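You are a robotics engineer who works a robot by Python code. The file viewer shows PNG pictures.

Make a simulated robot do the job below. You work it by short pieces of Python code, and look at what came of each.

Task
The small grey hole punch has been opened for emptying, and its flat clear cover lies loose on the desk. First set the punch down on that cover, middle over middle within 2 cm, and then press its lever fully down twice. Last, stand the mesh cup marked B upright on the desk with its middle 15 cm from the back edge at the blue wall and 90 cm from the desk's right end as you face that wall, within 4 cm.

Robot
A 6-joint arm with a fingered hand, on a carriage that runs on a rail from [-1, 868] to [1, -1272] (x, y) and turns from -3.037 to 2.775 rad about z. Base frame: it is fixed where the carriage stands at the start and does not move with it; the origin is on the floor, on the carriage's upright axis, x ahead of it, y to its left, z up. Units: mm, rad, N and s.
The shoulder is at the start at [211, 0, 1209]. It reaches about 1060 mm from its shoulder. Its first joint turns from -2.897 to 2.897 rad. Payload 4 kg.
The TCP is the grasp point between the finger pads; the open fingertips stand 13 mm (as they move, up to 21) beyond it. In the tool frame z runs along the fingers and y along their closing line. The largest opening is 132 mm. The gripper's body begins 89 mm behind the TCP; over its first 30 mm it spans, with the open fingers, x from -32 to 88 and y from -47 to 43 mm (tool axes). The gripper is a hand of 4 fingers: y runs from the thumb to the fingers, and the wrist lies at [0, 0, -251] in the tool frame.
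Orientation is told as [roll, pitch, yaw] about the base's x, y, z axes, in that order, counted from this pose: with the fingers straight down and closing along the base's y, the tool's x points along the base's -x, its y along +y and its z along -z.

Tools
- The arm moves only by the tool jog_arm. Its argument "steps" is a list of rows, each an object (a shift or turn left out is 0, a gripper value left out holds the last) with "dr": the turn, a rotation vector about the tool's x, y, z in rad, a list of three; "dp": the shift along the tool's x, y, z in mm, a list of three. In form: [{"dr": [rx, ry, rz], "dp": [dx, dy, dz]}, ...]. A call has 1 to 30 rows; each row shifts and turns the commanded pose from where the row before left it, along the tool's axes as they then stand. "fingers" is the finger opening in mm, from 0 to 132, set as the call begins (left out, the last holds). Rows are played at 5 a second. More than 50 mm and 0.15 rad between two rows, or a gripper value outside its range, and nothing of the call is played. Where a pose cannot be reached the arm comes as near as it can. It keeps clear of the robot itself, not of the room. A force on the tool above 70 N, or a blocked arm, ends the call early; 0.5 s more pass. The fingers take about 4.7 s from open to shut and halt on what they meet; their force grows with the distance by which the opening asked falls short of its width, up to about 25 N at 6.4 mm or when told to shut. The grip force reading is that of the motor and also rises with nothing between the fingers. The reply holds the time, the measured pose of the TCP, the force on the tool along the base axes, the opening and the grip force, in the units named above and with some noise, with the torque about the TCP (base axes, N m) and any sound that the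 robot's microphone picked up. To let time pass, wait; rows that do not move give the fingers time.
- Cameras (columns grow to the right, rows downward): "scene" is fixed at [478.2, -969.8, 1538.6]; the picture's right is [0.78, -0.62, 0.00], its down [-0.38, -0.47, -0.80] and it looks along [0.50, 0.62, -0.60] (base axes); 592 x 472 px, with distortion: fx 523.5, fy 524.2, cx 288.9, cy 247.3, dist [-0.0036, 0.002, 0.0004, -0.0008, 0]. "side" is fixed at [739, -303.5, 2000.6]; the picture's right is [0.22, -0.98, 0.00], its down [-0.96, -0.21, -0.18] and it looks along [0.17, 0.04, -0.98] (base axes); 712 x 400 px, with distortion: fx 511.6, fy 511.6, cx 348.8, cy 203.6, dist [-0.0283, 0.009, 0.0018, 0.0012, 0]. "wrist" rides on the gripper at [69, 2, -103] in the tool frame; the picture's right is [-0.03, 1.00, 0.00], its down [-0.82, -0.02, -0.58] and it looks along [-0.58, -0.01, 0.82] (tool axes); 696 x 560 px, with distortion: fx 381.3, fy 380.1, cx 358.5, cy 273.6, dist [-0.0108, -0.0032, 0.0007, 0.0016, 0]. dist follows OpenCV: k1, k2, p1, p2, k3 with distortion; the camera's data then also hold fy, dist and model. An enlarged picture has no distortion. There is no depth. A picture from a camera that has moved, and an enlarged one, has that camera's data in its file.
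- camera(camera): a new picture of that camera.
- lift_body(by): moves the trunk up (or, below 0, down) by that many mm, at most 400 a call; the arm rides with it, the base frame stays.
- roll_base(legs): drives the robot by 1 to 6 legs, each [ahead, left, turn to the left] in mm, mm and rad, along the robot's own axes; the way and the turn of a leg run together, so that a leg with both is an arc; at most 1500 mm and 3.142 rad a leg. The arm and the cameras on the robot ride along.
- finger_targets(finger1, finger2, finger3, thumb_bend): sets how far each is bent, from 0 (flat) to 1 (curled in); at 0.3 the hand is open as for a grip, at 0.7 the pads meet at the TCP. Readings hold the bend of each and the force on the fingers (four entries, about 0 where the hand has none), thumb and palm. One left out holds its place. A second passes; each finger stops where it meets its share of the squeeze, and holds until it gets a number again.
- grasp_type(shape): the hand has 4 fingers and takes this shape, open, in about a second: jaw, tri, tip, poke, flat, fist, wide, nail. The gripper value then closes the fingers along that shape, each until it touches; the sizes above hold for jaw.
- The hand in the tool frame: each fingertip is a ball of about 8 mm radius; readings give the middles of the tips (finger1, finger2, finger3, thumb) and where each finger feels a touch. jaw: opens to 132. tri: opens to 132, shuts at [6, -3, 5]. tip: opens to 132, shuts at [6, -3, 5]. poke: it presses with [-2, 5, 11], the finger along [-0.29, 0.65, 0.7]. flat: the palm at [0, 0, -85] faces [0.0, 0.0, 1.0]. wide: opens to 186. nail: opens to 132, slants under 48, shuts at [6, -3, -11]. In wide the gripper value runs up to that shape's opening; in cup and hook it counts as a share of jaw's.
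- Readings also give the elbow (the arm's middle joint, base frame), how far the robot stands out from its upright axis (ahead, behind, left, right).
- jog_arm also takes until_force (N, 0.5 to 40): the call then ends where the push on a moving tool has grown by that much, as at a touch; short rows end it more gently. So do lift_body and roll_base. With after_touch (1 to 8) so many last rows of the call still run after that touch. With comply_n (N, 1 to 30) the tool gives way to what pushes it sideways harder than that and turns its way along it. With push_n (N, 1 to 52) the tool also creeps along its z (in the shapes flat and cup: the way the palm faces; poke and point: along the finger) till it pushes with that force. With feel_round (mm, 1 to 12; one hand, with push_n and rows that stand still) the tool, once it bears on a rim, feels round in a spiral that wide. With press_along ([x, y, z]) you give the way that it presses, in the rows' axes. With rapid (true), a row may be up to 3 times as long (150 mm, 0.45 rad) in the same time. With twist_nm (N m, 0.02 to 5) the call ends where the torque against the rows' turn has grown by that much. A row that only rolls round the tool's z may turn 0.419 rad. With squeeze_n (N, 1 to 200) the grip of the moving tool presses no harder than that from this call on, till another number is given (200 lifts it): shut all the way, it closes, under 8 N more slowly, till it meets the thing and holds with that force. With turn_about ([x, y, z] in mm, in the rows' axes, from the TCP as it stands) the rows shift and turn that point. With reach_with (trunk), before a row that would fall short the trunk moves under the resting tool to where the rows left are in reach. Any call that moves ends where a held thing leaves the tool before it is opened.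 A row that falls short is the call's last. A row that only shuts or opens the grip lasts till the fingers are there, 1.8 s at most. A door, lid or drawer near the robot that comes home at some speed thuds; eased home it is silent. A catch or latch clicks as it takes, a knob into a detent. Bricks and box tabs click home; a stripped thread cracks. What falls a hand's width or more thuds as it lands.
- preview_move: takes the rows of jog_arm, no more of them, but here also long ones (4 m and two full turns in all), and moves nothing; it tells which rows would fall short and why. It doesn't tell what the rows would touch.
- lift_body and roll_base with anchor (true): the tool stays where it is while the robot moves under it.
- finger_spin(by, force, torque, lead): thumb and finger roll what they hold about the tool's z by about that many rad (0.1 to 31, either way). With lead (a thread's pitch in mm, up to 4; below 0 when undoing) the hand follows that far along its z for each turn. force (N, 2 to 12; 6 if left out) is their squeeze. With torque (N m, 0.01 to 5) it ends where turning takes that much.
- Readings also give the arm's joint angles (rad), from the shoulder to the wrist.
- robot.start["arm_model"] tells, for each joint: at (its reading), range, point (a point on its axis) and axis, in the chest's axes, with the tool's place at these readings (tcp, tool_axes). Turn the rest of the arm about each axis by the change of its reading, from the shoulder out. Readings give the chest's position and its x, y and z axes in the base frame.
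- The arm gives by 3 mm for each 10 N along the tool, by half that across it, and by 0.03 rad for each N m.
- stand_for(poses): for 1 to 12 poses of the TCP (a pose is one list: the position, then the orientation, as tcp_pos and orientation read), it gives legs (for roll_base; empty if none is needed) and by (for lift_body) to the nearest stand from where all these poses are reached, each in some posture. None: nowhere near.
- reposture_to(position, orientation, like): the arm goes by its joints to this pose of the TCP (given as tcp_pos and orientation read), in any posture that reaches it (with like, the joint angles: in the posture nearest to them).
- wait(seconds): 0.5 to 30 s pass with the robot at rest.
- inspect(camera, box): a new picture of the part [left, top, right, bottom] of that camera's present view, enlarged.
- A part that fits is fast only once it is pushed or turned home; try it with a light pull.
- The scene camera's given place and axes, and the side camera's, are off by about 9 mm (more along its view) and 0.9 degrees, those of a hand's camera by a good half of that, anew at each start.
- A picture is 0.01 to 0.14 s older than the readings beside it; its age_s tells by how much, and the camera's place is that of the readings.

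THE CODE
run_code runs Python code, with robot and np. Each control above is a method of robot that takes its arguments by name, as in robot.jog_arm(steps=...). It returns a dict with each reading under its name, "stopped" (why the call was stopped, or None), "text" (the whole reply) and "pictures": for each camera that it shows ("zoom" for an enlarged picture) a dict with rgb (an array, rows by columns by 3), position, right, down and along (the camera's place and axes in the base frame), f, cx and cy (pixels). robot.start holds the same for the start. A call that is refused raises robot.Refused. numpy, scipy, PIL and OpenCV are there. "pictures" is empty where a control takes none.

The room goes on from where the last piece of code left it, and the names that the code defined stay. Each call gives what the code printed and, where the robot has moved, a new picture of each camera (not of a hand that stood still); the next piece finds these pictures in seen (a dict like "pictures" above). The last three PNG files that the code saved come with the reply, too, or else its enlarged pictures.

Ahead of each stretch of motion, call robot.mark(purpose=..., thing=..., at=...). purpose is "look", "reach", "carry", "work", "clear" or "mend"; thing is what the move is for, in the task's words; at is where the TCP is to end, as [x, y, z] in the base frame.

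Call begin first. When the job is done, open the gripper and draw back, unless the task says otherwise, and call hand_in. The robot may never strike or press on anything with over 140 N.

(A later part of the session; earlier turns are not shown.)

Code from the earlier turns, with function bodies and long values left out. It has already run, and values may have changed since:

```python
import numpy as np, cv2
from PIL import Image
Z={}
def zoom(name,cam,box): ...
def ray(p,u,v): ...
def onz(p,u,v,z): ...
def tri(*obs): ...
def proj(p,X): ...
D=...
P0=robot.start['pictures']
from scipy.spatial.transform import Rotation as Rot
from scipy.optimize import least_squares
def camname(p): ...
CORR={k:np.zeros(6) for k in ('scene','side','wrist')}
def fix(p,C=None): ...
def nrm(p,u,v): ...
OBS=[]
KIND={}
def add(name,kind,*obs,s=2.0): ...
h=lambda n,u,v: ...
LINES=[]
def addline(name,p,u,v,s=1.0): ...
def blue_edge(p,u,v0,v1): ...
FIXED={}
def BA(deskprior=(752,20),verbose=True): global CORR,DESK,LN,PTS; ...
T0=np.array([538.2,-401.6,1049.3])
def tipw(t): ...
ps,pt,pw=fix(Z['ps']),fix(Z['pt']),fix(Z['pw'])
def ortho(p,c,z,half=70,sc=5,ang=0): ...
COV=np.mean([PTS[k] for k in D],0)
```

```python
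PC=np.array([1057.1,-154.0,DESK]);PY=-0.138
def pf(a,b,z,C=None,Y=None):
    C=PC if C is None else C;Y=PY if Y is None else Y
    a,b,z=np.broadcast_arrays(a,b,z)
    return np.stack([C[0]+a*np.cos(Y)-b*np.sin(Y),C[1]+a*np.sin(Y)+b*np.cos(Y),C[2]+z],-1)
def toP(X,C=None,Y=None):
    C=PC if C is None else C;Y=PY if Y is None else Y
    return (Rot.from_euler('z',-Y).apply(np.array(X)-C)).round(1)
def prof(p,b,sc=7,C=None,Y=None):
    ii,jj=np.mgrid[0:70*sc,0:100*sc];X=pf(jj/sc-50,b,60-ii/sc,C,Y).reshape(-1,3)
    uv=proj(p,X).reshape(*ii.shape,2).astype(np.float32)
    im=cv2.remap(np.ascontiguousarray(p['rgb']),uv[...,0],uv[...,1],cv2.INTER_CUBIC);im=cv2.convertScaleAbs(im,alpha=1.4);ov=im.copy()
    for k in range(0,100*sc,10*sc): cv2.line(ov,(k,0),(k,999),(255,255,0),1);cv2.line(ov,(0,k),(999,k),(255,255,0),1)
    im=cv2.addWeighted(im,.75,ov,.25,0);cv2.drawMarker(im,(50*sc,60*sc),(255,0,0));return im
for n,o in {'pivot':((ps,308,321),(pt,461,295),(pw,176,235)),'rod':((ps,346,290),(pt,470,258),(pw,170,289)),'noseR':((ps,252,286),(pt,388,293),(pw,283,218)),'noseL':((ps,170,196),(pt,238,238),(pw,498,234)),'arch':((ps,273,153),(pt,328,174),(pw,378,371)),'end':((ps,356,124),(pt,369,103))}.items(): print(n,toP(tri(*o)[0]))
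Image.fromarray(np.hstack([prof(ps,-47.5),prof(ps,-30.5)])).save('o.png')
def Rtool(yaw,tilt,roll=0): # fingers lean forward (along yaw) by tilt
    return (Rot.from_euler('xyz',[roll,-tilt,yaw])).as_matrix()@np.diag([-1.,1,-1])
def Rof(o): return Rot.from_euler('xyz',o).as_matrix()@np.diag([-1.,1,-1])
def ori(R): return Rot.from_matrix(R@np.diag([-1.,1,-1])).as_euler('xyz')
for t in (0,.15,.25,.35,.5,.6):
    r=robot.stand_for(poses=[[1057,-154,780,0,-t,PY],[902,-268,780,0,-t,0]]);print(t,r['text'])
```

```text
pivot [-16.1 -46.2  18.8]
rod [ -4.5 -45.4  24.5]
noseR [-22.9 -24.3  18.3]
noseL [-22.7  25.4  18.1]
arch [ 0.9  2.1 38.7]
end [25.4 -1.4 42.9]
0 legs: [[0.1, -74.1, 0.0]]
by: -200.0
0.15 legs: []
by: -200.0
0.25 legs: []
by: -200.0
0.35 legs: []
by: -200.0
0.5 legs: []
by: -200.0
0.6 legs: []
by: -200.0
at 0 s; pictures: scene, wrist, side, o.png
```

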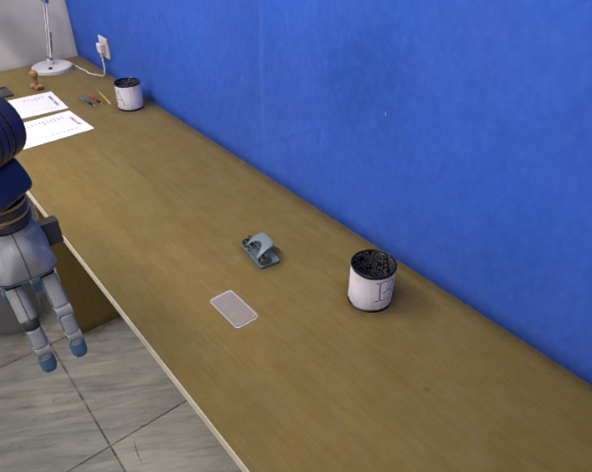

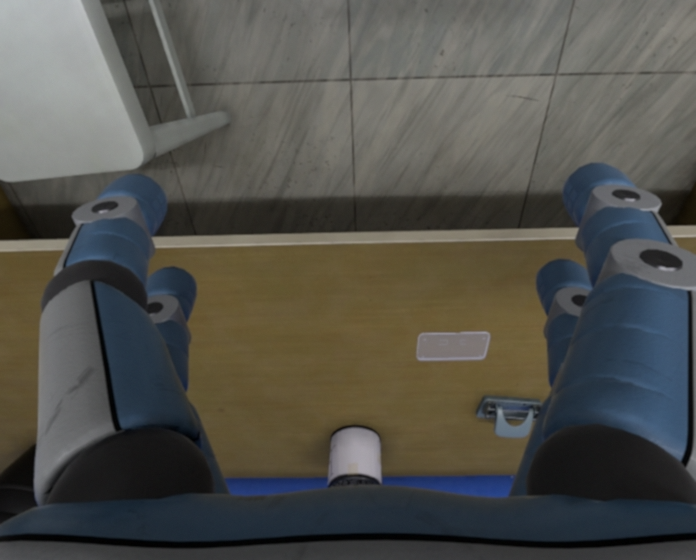

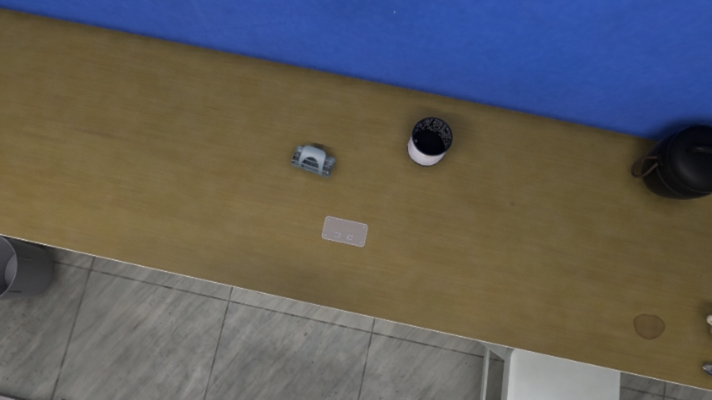

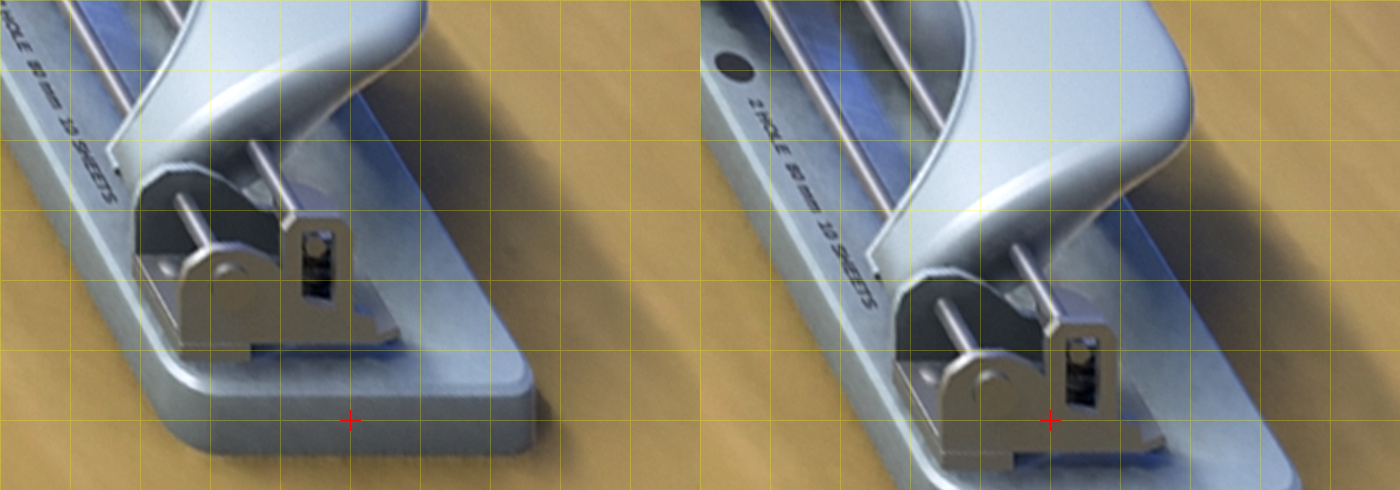

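```python
cs,ct=fix(Z['cs']),fix(Z['ct'])
def circ(P):
    P=np.array(P)[:,:2];A=np.c_[2*P,np.ones(len(P))];s=np.linalg.lstsq(A,(P**2).sum(1),rcond=None)[0];return s[:2].round(1),round(float(np.sqrt(s[2]+s[:2]@s[:2])),1)
for H in (85,90,95,100,105):
    print(H,circ([onz(cs,u,v,DESK+H) for u,v in [(150,135),(280,54),(429,155),(300,230),(190,76),(400,203)]]),circ([onz(ct,u,v,DESK+H) for u,v in [(245,160),(368,43),(493,165),(368,282)]]))
print('bottom',circ([onz(ct,u,v,DESK+2) for u,v in [(216,230),(255,315),(335,346),(415,314)]]),circ([onz(cs,u,v,DESK+2) for u,v in [(132,335),(175,405),(270,432),(370,403)]]))
for x in (1057,1100,1150,1200,1250,1300):
    print(x,robot.stand_for(poses=[[x,0,780,0,0,0]])['text'].replace('\n',' '))
cur=dict(robot.start)
CMD=[T0.copy(),Rof([0,0,0])]
def rows_to(path,start=None):
    p,R=start or CMD;rows=[]
    for q,Q in path:
        rows.append({'dp':(R.T@(np.array(q)-p)).round(3).tolist(),'dr':Rot.from_matrix(R.T@Q).as_rotvec().round(5).tolist()});p,R=np.array(q,float),Q
    return rows
print(robot.preview_move(steps=rows_to([([900,-220,930],Rtool(PY,0)),([1000,-170,900],Rtool(PY,0)),([1057,-154,870],Rtool(PY,0)),([1057,-154,772],Rtool(PY,0))]))['text'])
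print(robot.stand_for(poses=[[1057,-154,772,0,0,PY],[1057,-154,860,0,0,PY],[902,-268,772,0,0,0]])['text'])
for t in (0,.2,.4,.6): print(t,robot.stand_for(poses=[[1057,-154,772,0,0,PY],[1057,-154,860,0,0,PY],[902,-268,772,0,0,0],[1165,-415,820,0,-t,0]])['text'])
```

```text
85 (array([1162.7, -416.9]), 48.8) (array([1156. , -425.1]), 48.3)
90 (array([1157.8, -420.9]), 48.4) (array([1154.2, -424.5]), 48.1)
95 (array([1152.9, -424.9]), 48.1) (array([1152.4, -424. ]), 47.9)
100 (array([1148. , -428.9]), 47.7) (array([1150.7, -423.5]), 47.7)
105 (array([1143.1, -432.9]), 47.4) (array([1148.9, -423. ]), 47.4)
bottom (array([1152. , -424.3]), 47.9) (array([1149.9, -426.5]), 47.0)
1057 legs: [] by: -200.0
1100 legs: None by: None
1150 legs: None by: None
1200 legs: None by: None
1250 legs: None by: None
1300 legs: None by: None
would fall short: row 2, 3, 4 (row 2: the arm is stretched; short by 6.0 mm and 0.0 rad; the last pose is in reach with the trunk moved by -100.0 mm; with reach_with the robot looks for a place from which the rows are in reach)
fingertips at the last pose, as now bent (base frame): [[1050.0, -79.0, 766.0], [1085.0, -84.0, 766.0], [1065.0, -231.0, 766.0], [1029.0, -226.0, 766.0]]
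legs: [[0.1, -74.1, 0.0]]
by: -200.0
0 legs: None
by: None
0.2 legs: None
by: None
0.4 legs: None
by: None
0.6 legs: [[0.1, -150.3, 0.0]]
by: -200.0
at 0 s; pictures: scene, wrist, side
```

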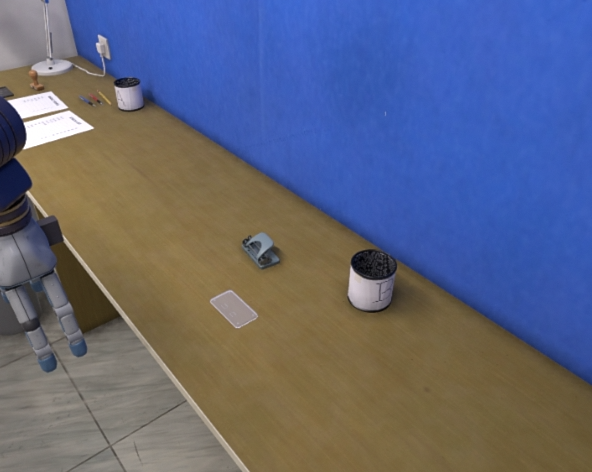

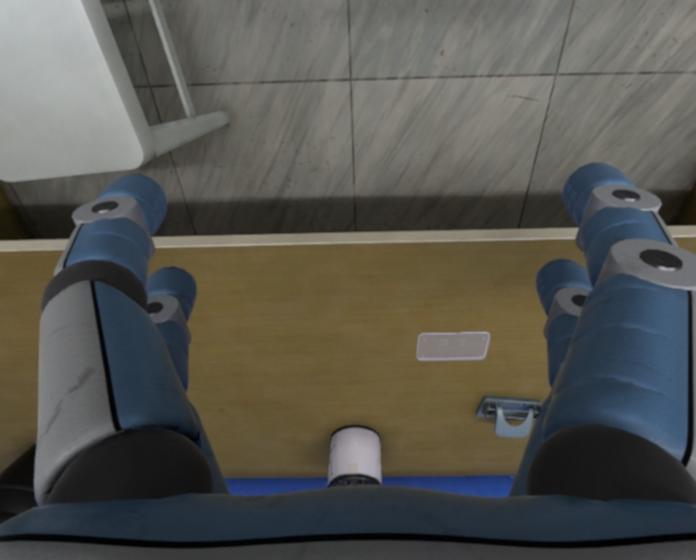

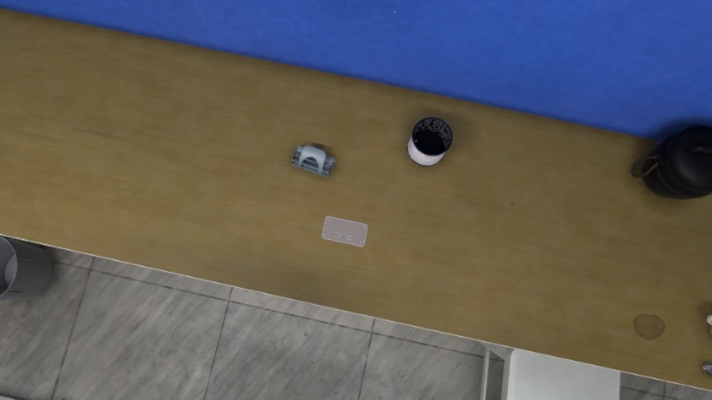

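```python
CUP=np.array([1152,-424.3])
for x in (1040,1060,1070,1080,1090,1100,1120,1140):
    print(x,robot.preview_move(steps=rows_to([([900,-220,930],Rtool(PY,0)),([x,-154,772],Rtool(PY,0))]))['text'].split('\n')[0][:330])
w0=fix(P0['wrist']);s0=fix(P0['side'])
for z in (430,450,470):
    print([onz(w0,u/2,v/2,z).round() for u,v in [(165,0),(283,325),(10,362)]],[onz(s0,u/2,v/2,z).round() for u,v in [(1025,705),(1015,798),(1240,750),(1240,798)]])
```

```text
1040 would fall short: row 2 (row 2: the arm is stretched; short by 86.0 mm and 0.0 rad; the last pose is in reach with the trunk moved by -100.0 mm; with reach_with the robot looks for a place from which the rows are in reach)
1060 would fall short: row 2 (row 2: the arm is stretched; short by 108.0 mm and 0.0 rad; the last pose is in reach with the trunk moved by -150.0 mm; with reach_with the robot looks for a place from which the rows are in reach)
1070 would fall short: row 2 (row 2: the arm is stretched; short by 119.0 mm and 0.0 rad; the last pose is in reach with the trunk moved by -150.0 mm; with reach_with the robot looks for a place from which the rows are in reach)
1080 would fall short: row 2 (row 2: the arm is stretched; short by 129.0 mm and 0.0 rad; the last pose is in reach with the trunk moved by -150.0 mm; with reach_with the robot looks for a place from which the rows are in reach)
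1090 would fall short: row 2 (row 2: the arm is stretched; short by 139.0 mm and 0.0 rad; the last pose is in reach with the trunk moved by -200.0 mm; with reach_with the robot looks for a place from which the rows are in reach)
1100 would fall short: row 2 (row 2: the arm is stretched; short by 149.0 mm and 0.0 rad; the last pose is in reach with the trunk moved by -250.0 mm; with reach_with the robot looks for a place from which the rows are in reach)
1120 would fall short: row 2 (row 2: the arm is stretched; short by 169.0 mm and 0.0 rad; no clear posture reaches the last pose from here; with reach_with the robot looks for a place from which the rows are in reach)
1140 would fall short: row 2 (row 2: the arm is stretched; short by 188.0 mm and 0.0 rad; no clear posture reaches the last pose from here; with reach_with the robot looks for a place from which the rows are in reach)
[array([ 454., -835.,  430.]), array([ 717., -832.,  430.]), array([  746., -1127.,   430.])] [array([ 695., -821.,  430.]), array([ 562., -827.,  430.]), array([  697., -1145.,   430.]), array([  630., -1153.,   430.])]
[array([ 455., -823.,  450.]), array([ 710., -820.,  450.]), array([  738., -1107.,   450.])] [array([ 696., -815.,  450.]), array([ 564., -821.,  450.]), array([  698., -1134.,   450.]), array([  631., -1142.,   450.])]
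[array([ 455., -811.,  470.]), array([ 703., -809.,  470.]), array([  731., -1087.,   470.])] [array([ 696., -808.,  470.]), array([ 566., -814.,  470.]), array([  698., -1123.,   470.]), array([  632., -1131.,   470.])]
at 0 s; pictures: scene, wrist, side
```

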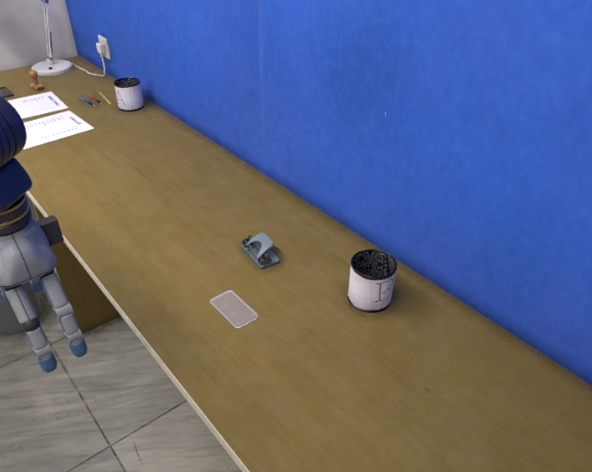

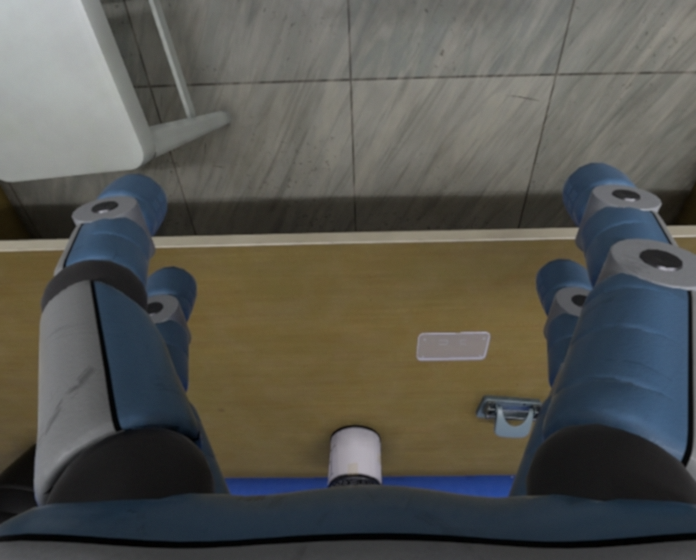

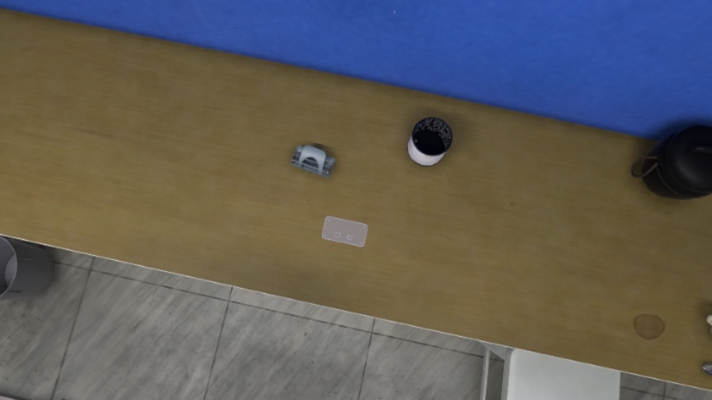

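```python
from scipy.spatial.transform import Slerp
from scipy.interpolate import PchipInterpolator
def upd(r,show=True):
    global cur
    cur=r;CMD[0]=np.array(r['tcp_pos'],float);CMD[1]=Rof(r['orientation'])
    if show: print(r['text'])
    return r
def curve(ctrl,R1,step=35,rstep=0.12,rspan=(0,1),n=None,start=None):
    """Bezier from the present pose through control points, eased; returns list of poses"""
    from math import comb
    p0,R0=start or CMD
    P=np.array([p0]+[np.array(c,float) for c in ctrl]);k=len(P)-1
    t=np.linspace(0,1,400);B=sum(comb(k,i)*((1-t)**(k-i)*t**i)[:,None]*P[i] for i in range(k+1))
    L=np.r_[0,np.cumsum(np.linalg.norm(np.diff(B,axis=0),axis=1))]
    ang=np.linalg.norm(Rot.from_matrix(R0.T@R1).as_rotvec())
    n=n or int(max(2,np.ceil(1.3*L[-1]/step),np.ceil(1.3*ang/rstep/(rspan[1]-rspan[0]))))
    sl=Slerp([0,1],Rot.from_matrix([R0,R1]));out=[]
    for i in range(1,n+1):
        u=i/n;s=0.5*u+0.5*(0.5-0.5*np.cos(np.pi*u))
        q=np.array([np.interp(s*L[-1],L,B[:,j]) for j in range(3)])
        out.append((q,sl(np.clip((s-rspan[0])/(rspan[1]-rspan[0]),0,1)).as_matrix()))
    return out
robot.mark(purpose='reach',thing='small grey hole punch',at=[1057,-154,772])
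upd(robot.lift_body(by=-200))
path=curve([[850,-200,890],[1040,-152,880],[1052,-153.3,830]],Rtool(PY,0),step=45)
print(len(path),robot.preview_move(steps=rows_to(path+[([1057,-154,770],Rtool(PY,0))]))['text'])
```

```text
time_s: 3.0
tcp_pos: [537.9, -401.3, 850.0]
orientation: [0.001, 0.001, 0.0]
force: [-0.1, 0.4, 0.0]
ft_torque: [-0.01, 0.03, -0.01]
gripper_width: 131.6
grip_force: 0.0
shape: jaw
bend: [0.3, 0.3, 0.3, 0.3]
finger forces: [0.1, 0.1, 0.1, 0.1, 0.0, 0.0]
fingertips: [[17.2, 74.4, 5.0], [-17.8, 74.2, 5.4], [-18.4, -73.7, 4.7], [18.0, -73.9, 4.9]]
joint angles: [1.051, 0.419, 0.0, 2.089, 0.0, 0.634, -2.621]
elbow: [412.4, -181.7, 1380.6]
trunk travel left (down, up): [-324.0, 305.0]
robot x, y, heading: [-0.7, 0.8, 0.0]
stands out: [598.0, 300.0, 1099.0, 1502.0]
chest position: [308.1, 1.2, 1009.6]
chest axes: [[1.0, 0.0, 0.0], [0.0, 1.0, 0.0], [0.0, 0.0, 1.0]]
17 every row is in reach
fingertips at the last pose, as now bent (base frame): [[1050.0, -80.0, 764.0], [1085.0, -85.0, 764.0], [1065.0, -231.0, 764.0], [1029.0, -226.0, 764.0]]
at 3 s; pictures: scene, wrist, side
```

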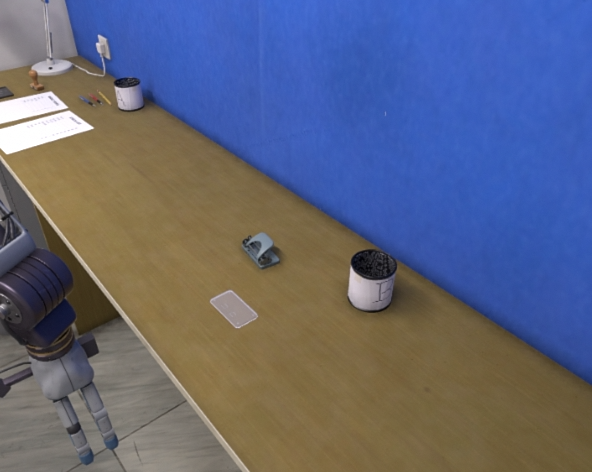

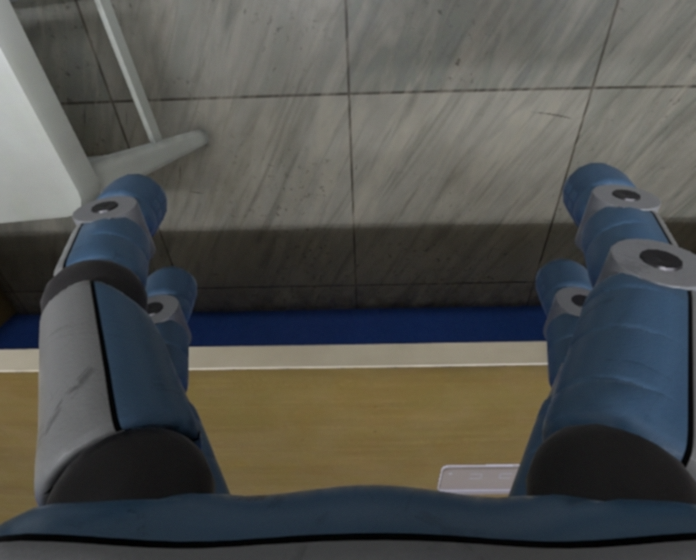

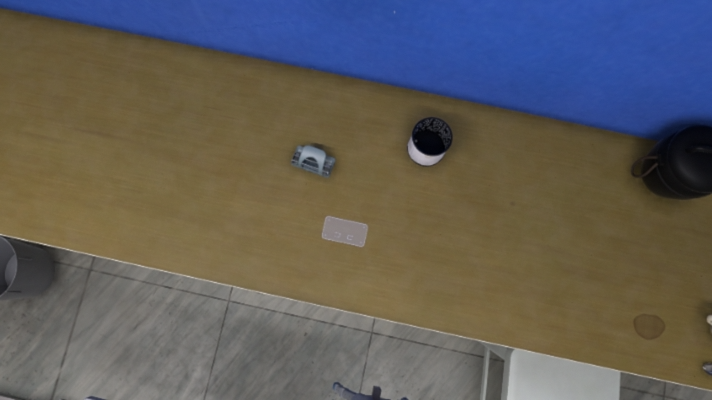

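```python
P1=dict(seen)
path=curve([[850,-200,875],[1050,-153,875],[1056,-153.9,822]],Rtool(PY,0),step=45)
upd(robot.jog_arm(steps=rows_to(path),fingers=120))
zoom('g1','scene',[215,180,315,285])
```

```text
time_s: 7.2
tcp_pos: [1056.4, -153.6, 820.2]
orientation: [-0.004, 0.0, -0.139]
force: [0.7, 0.3, -0.2]
ft_torque: [0.02, 0.03, 0.0]
gripper_width: 119.3
grip_force: 0.0
shape: jaw
bend: [0.34, 0.34, 0.34, 0.34]
finger forces: [0.0, 0.0, 0.0, 0.0, 0.0, 0.1]
fingertips: [[18.4, 68.2, 4.8], [-17.7, 68.2, 5.0], [-18.2, -67.3, 4.3], [17.9, -67.7, 5.0]]
joint angles: [0.201, 1.107, 0.0, 0.815, -0.003, 1.22, -1.632]
elbow: [695.2, -78.3, 1164.1]
joints allow a turn about the tool's z of: [4.538, -1.222]
trunk travel left (down, up): [-324.0, 305.0]
robot x, y, heading: [-0.7, 0.8, 0.0]
stands out: [1105.0, 300.0, 1099.0, 1502.0]
chest position: [308.2, 1.2, 1009.6]
chest axes: [[1.0, 0.0, 0.0], [0.0, 1.0, 0.0], [0.0, 0.0, 1.0]]
at 7 s; pictures: scene, wrist, side, 050_zoom.png
```

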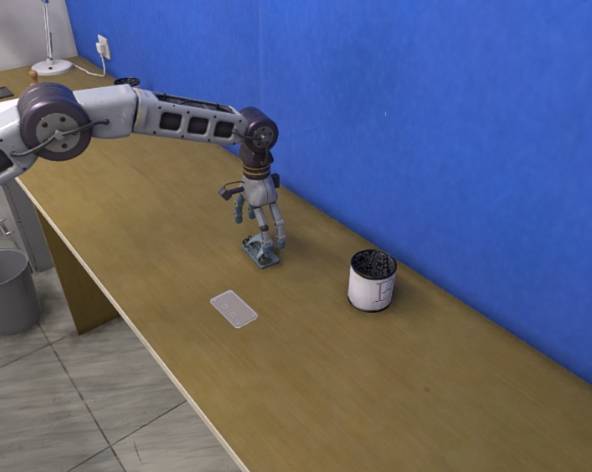

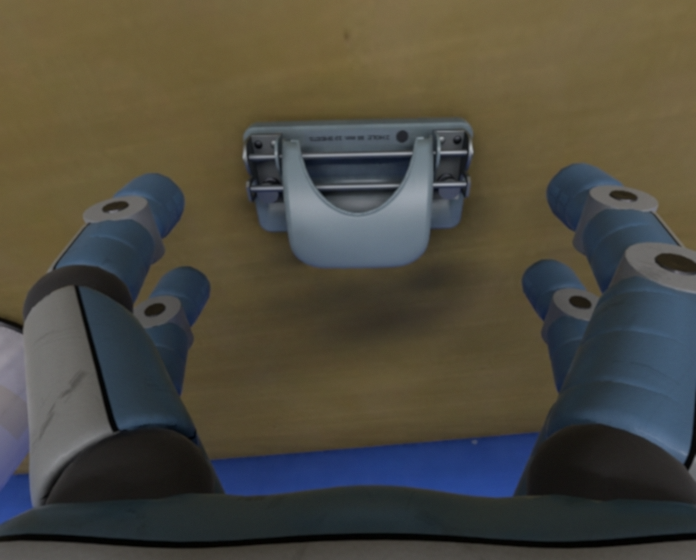

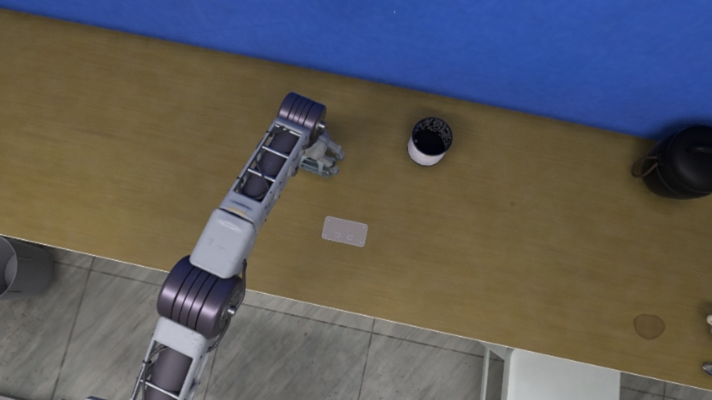

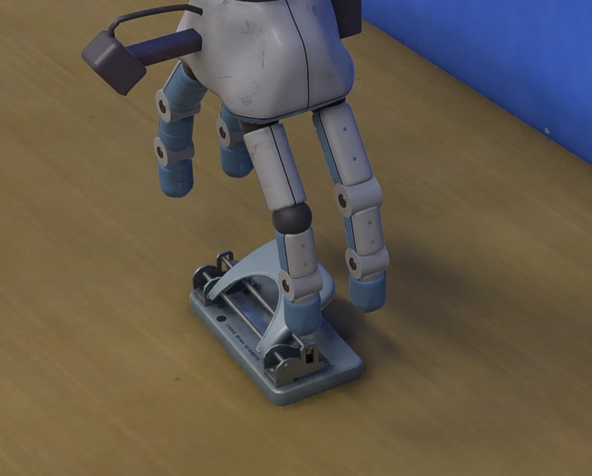

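```python
P2=dict(seen);r2=cur
zoom('g1w','wrist',[220,20,500,280])
def overlay(p,polys,name,sc=1):
    im=np.ascontiguousarray(p['rgb']).copy();q=fix(p)
    if sc!=1: im=cv2.resize(im,None,fx=sc,fy=sc,interpolation=cv2.INTER_CUBIC)
    for X in polys:
        uv=((proj(q,np.array(X,float))+.5)*sc-.5)
        if len(uv)==1: cv2.drawMarker(im,tuple(np.round(uv[0]).astype(int).tolist()),(255,0,0),markerSize=10)
        else: cv2.polylines(im,[np.round(uv*16).astype(np.int32)],True,(255,255,0),1,cv2.LINE_AA,4)
    Image.fromarray(im).save(name)
def rect(z,C=None,Y=None,a=26.5,b=51.5): return pf(np.array([-a,a,a,-a]),np.array([-b,-b,b,b]),z,C,Y)
def tips(r): return np.array(r['tcp_pos'])+np.array(r['fingertips'])@Rof(r['orientation']).T
overlay(Z['g1w'],[rect(0),rect(8),[PTS['pdot']],[PTS['s3']]],'o1.png',2)
overlay(Z['g1'],[rect(0)]+[[t] for t in tips(cur)],'o2.png',2)
print(Z['g1w']['position'],P2['wrist']['position'])
```

```text
[ 987.3 -142.6  922.4] [ 987.3 -142.6  922.4]
at 7 s; pictures: o1.png, o2.png
```

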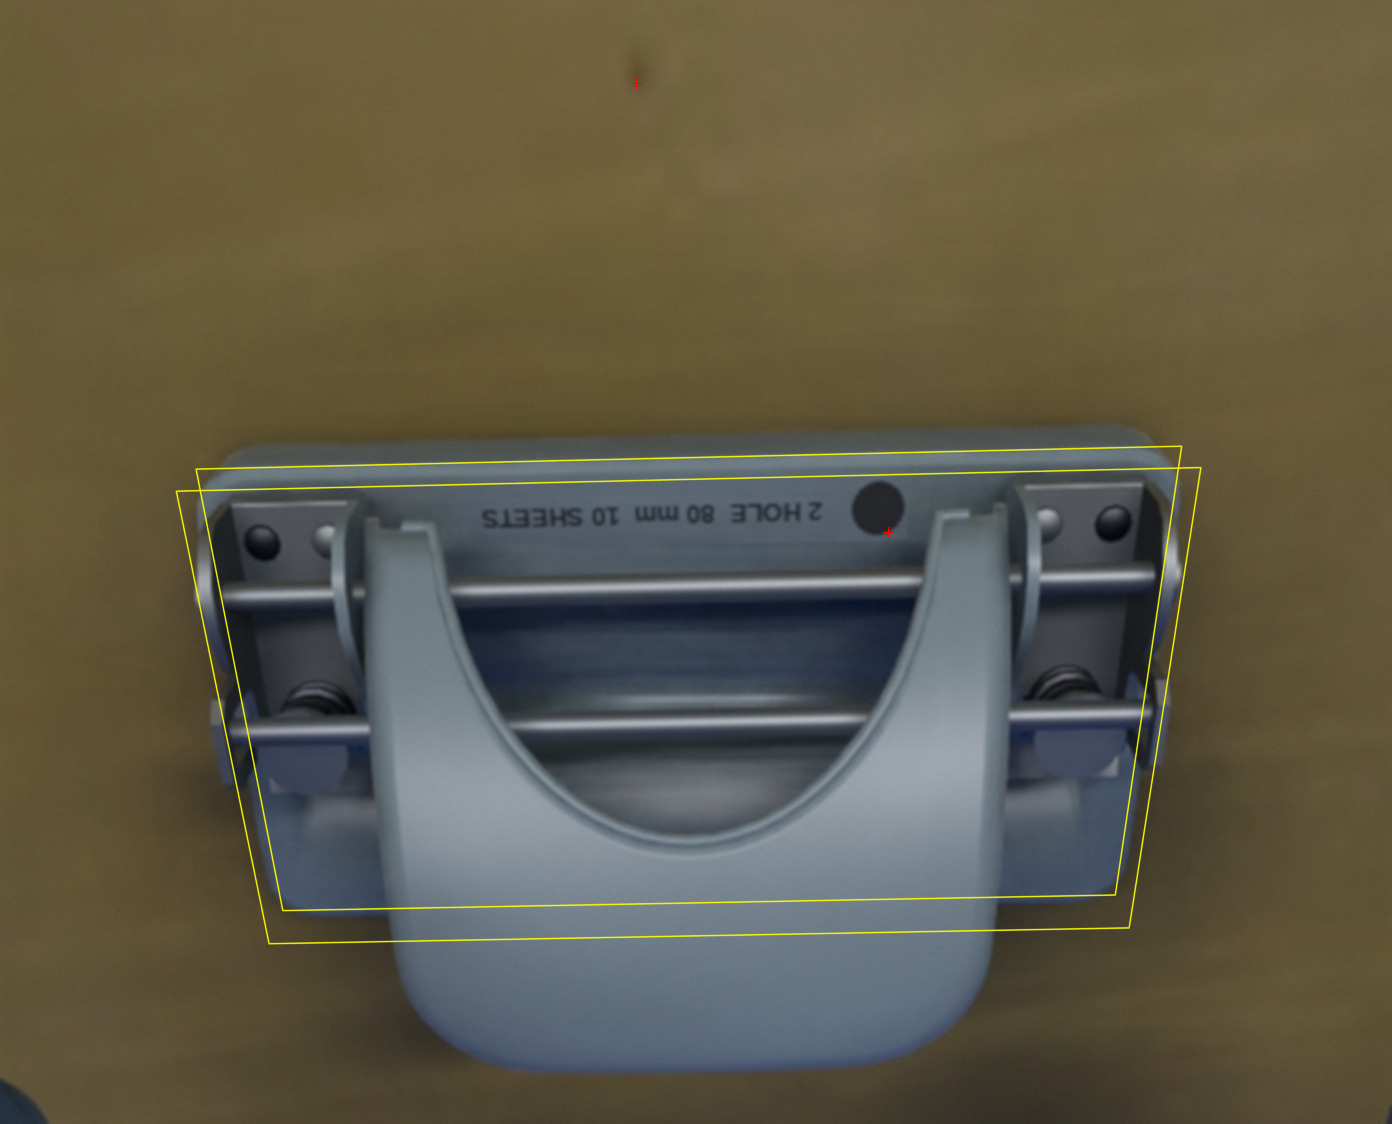

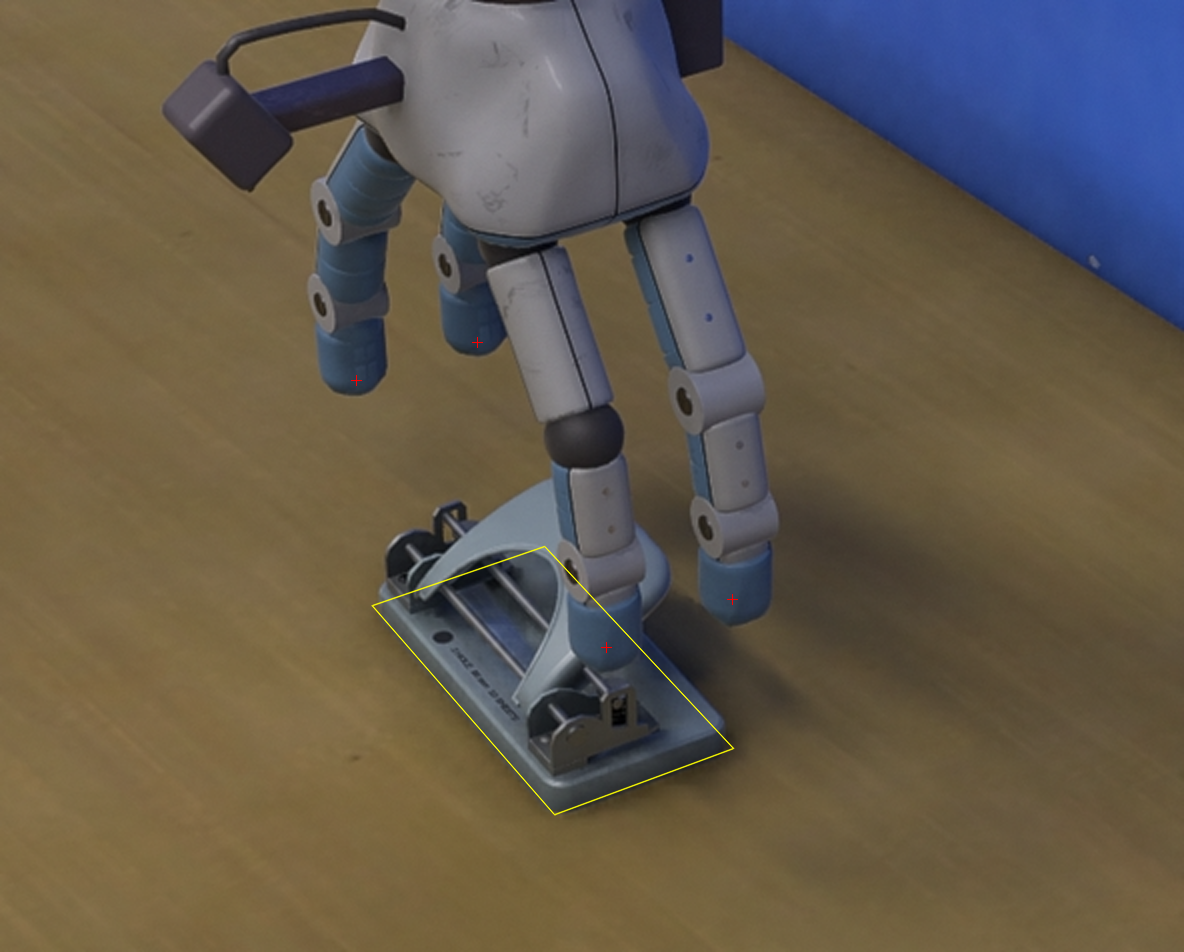

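```python
g=lambda n,u,v:(Z[n],u/2-.25,v/2-.25)
add('pdot','free',g('g1w',878,508),s=3);add('s3','desk',g('g1w',637,73),s=4)
add('rvR','free',g('g1w',261,542),(Z['pt'],446,309),s=3);add('rvL','free',g('g1w',1112,523),(Z['pt'],188,216),(Z['pw'],564,223),s=3)
tp=tips(r2)
for i,(u,v) in enumerate([(352,367),(474,328),(734,595),(604,643)]):
    add(f'u{i}','free',g('g1',u,v),s=3);FIXED[f'u{i}']=(tp[i],1.5)
for u in (260,350,450,520): addline('back',P2['wrist'],u,blue_edge(P2['wrist'],u,425,470))
for u,v in [(15,371.5),(220,369),(400,366.5),(530,365)]: addline('front',P1['wrist'],u,v)
old=PTS['pdot'].copy();BA()
print(PTS['pdot']-old)
mid=(PTS['rvR']+PTS['rvL'])/2;e=PTS['rvL']-PTS['rvR'];print(mid,np.arctan2(-e[0],e[1]),np.linalg.norm(e))
gw=fix(Z['g1w'])
print('near bottom',[toP(onz(gw,u/2,v/2,DESK)) for u,v in [(300,443),(1100,425)]])
print('far top',[toP(onz(gw,u/2,v/2,DESK+8)) for u,v in [(340,914),(1050,904)]])
print('sides',[toP(onz(gw,u/2,v/2,DESK+7.5)) for u,v in [(257,840),(1132,830),(197,510),(1179,490)]])
```

```text
cost 21.382191857786957 248 max 1.838120345205073
{'scene': array([-0.0028,  0.0055,  0.0009,  4.0756,  3.7717,  8.7626]), 'side': array([ 0.0023,  0.008 ,  0.0047,  0.7808, -4.7027,  8.3538]), 'wrist': array([-0.0083,  0.0005, -0.0024,  0.7489,  4.1027, -8.0877])}
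desk [ 751.4288 1298.9548  714.9858    0.0002] [1.1336 1.3829 1.3247 0.0028]
nl [ 882.9 -223.8  752.8] [0.9 1.1 1.2]
fl [ 921.  -223.8  752.8] [0.9 1.  1.2]
fr [ 920.9 -311.9  752.8] [1.  1.  1.2]
nr [ 882.8 -311.8  752.8] [0.9 1.  1.2]
pdot [1038.3 -131.2  758.6] [1.  1.  1.4]
s1 [ 932.1 -205.7  751.4] [1.  1.1 1.1]
s2 [ 942.9 -273.4  751.4] [1.1 1.1 1.1]
s3 [ 996.4 -149.6  751.4] [1.  1.  1.1]
s4 [1097.8 -398.1  751.4] [1.5 1.4 1.2]
s5 [1056.5 -660.4  751.4] [2.1 1.5 1.2]
f1 [641.3 686.3  -0.1] [3.4 4.6 1. ]
f2 [639.7 129.6  -0. ] [2.8 3.5 1. ]
f3 [ 640.1 -428.8   -0. ] [3.  3.3 1. ]
t1 [ 520.1 -327.4 1044.4] [0.8 0.9 0.9]
t2 [ 556.4 -327.6 1044.4] [0.9 0.9 0.9]
t3 [ 556.4 -475.6 1044.2] [0.8 0.9 0.9]
t4 [ 520.1 -475.9 1044.3] [0.8 0.9 0.9]
rvR [1029.6 -193.9  764.4] [1.2 1.1 3.3]
rvL [1041.7 -108.3  763.7] [1.2 1.1 2.2]
u0 [1047.2  -83.   815.4] [1.2 1.4 1.3]
u1 [1083.2  -88.1  815.3] [1.3 1.4 1.3]
u2 [1064.9 -223.2  815.5] [1.2 1.3 1.3]
u3 [1028.6 -218.3  814.8] [1.2 1.3 1.3]
[-1.28150045 -0.44548204 -2.62233132]
[1035.6705144  -151.10096991  764.05076045] -0.14096549955835702 86.42837269348402
near bottom [array([-28.1, -40.8,  -2.5]), array([-28.1,  43.6,  -2.5])]
far top [array([ 24.3, -43. ,   5.5]), array([24.7, 42.5,  5.5])]
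sides [array([ 14.4, -51.4,   5. ]), array([15.3, 51.1,  5. ]), array([-23.6, -50.8,   5. ]), array([-23.3,  50.8,   5. ])]
at 7 s; pictures: none, as the robot has not moved
```

```python
PC=np.array([1055.5,-153.9,DESK]);PY=-0.14
COV=np.mean([PTS[k] for k in D],0)
Rg=Rtool(PY,0)
path=[([PC[0],PC[1],z],Rg) for z in (805,790,778,772,769,767.5,766.5,765.5,764.5,763.5,762.5,761.5,760.5)]
upd(robot.jog_arm(steps=rows_to(path),until_force=2.5))
zoom('g2','scene',[225,205,305,285])
```

```text
time_s: 11.2
tcp_pos: [1055.9, -154.9, 762.6]
orientation: [0.003, -0.001, -0.14]
force: [0.5, 0.4, 1.7]
ft_torque: [-0.07, 0.0, 0.0]
gripper_width: 119.5
grip_force: 0.1
shape: jaw
bend: [0.34, 0.34, 0.34, 0.34]
finger forces: [0.2, 0.2, 0.7, 0.0, 0.9, 0.1]
fingertips: [[18.4, 68.2, 4.8], [-17.7, 68.2, 5.0], [-18.2, -67.3, 4.3], [17.9, -67.7, 5.0]]
touch: [-, -, [-18.9, -70.0, 11.5], [17.5, -69.0, 12.3]]
joint angles: [0.206, 1.175, 0.0, 0.831, 0.002, 1.136, -1.639]
elbow: [705.1, -83.3, 1134.3]
joints allow a turn about the tool's z of: [4.538, -1.222]
trunk travel left (down, up): [-324.0, 305.0]
robot x, y, heading: [-0.7, 0.8, 0.0]
stands out: [1107.0, 300.0, 1099.0, 1502.0]
chest position: [308.1, 1.2, 1009.6]
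chest axes: [[1.0, 0.0, 0.0001], [0.0, 1.0, 0.0], [-0.0001, 0.0, 1.0]]
at 11 s; pictures: scene, wrist, side, 054_zoom.png
```

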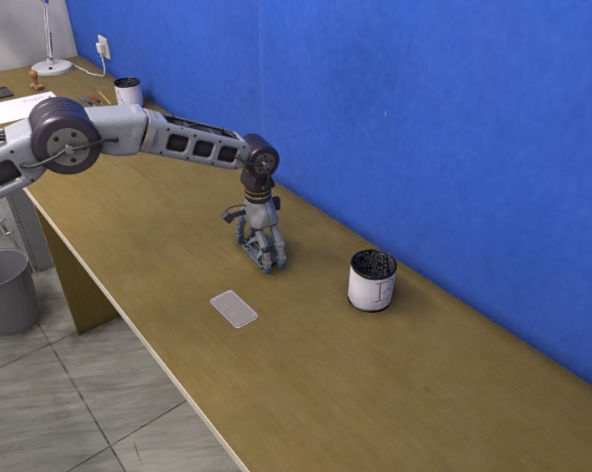

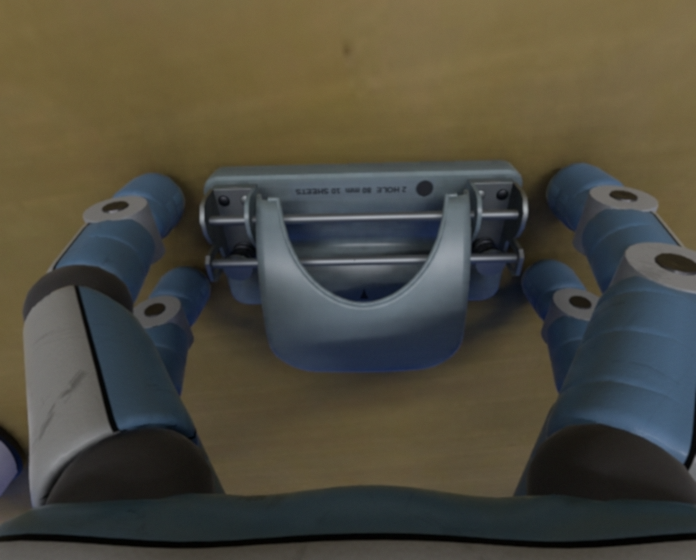

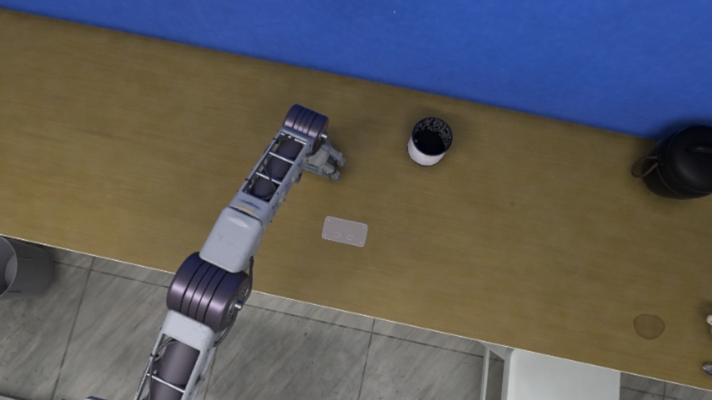

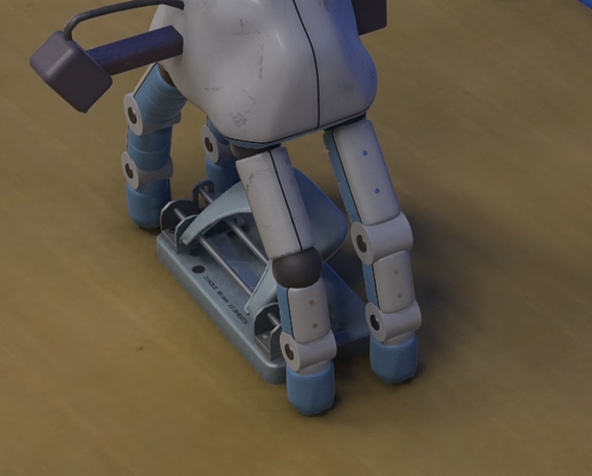

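```python
P3=dict(seen);r3=cur
upd(robot.jog_arm(steps=[{'dp':[0,0,-0.5]},{},{}],fingers=90,squeeze_n=18))
```

```text
time_s: 12.8
tcp_pos: [1056.9, -154.4, 763.7]
orientation: [0.004, 0.0, -0.14]
force: [-0.7, 0.9, 4.4]
mean force: [0.1, 1.1, 3.57]
ft_torque: [0.08, 0.06, 0.01]
gripper_width: 96.5
grip_force: 18.0
shape: jaw
bend: [0.41, 0.41, 0.4, 0.41]
finger forces: [16.0, 16.2, 17.3, 0.0, 13.6, 0.0]
fingertips: [[18.3, 54.9, 5.1], [-17.8, 56.9, 5.2], [-18.0, -56.6, 5.1], [18.5, -58.2, 6.4]]
touch: [[17.9, 50.6, 6.0], [-18.6, 50.7, 5.9], [-18.0, -52.4, 5.2], [17.6, -52.8, 5.1]]
joint angles: [0.206, 1.175, 0.0, 0.829, 0.003, 1.14, -1.639]
elbow: [705.1, -83.3, 1134.3]
joints allow a turn about the tool's z of: [4.538, -1.222]
trunk travel left (down, up): [-324.0, 305.0]
robot x, y, heading: [-0.7, 0.8, 0.0]
stands out: [1107.0, 300.0, 1099.0, 1502.0]
chest position: [308.0, 1.3, 1009.6]
chest axes: [[1.0, 0.0, 0.0001], [0.0, 1.0, 0.0], [-0.0001, 0.0, 1.0]]
at 13 s; pictures: scene, wrist, side
```

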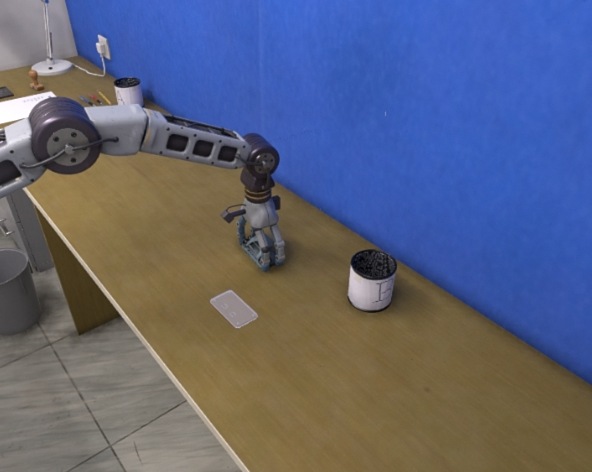

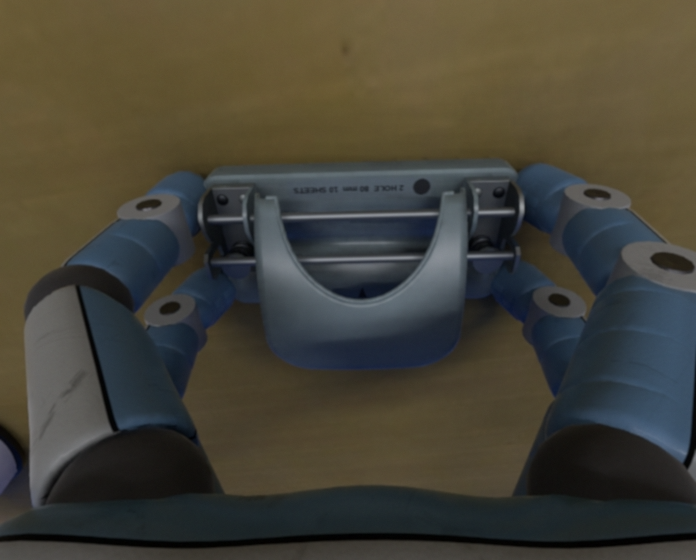

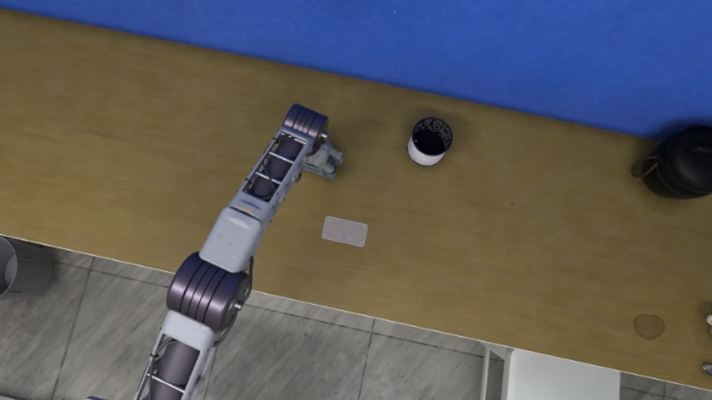

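```python
P4=dict(seen);r4=cur
robot.mark(purpose='carry',thing='small grey hole punch',at=[902.5,-268,765])
R0=Rtool(0,0)
path=curve([[1056.9,-154.4,835],[902.5,-268,835],[902.5,-268,783]],R0,step=26,rspan=(.15,.85))
upd(robot.jog_arm(steps=rows_to(path)))
zoom('h1','scene',[195,255,275,340]);zoom('h1w','wrist',[170,70,560,390])
```

```text
time_s: 15.7
tcp_pos: [902.1, -268.7, 780.9]
orientation: [-0.004, 0.004, 0.001]
force: [-0.1, -0.1, -1.2]
ft_torque: [-0.01, -0.02, -0.03]
gripper_width: 96.5
grip_force: 17.9
shape: jaw
bend: [0.41, 0.41, 0.4, 0.42]
finger forces: [15.2, 15.0, 17.3, 0.0, 12.9, 0.0]
fingertips: [[18.3, 54.9, 5.1], [-17.1, 54.9, 5.1], [-18.0, -56.6, 5.1], [18.5, -58.2, 6.4]]
touch: [[17.7, 50.0, 4.9], [-17.6, 49.6, 5.0], [-18.4, -53.6, 4.9], [18.2, -52.6, 5.9]]
joint angles: [0.424, 0.862, 0.0, 1.445, -0.005, 0.836, -1.991]
elbow: [621.2, -145.2, 1257.0]
joints allow a turn about the tool's z of: [4.887, -0.873]
trunk travel left (down, up): [-324.0, 305.0]
robot x, y, heading: [-0.7, 0.8, 0.0]
stands out: [964.0, 300.0, 1099.0, 1502.0]
chest position: [308.2, 1.2, 1009.6]
chest axes: [[1.0, 0.0, 0.0], [0.0, 1.0, 0.0], [0.0, 0.0, 1.0]]
at 16 s; pictures: scene, wrist, side, 059_zoom.png, 060_zoom.png
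```

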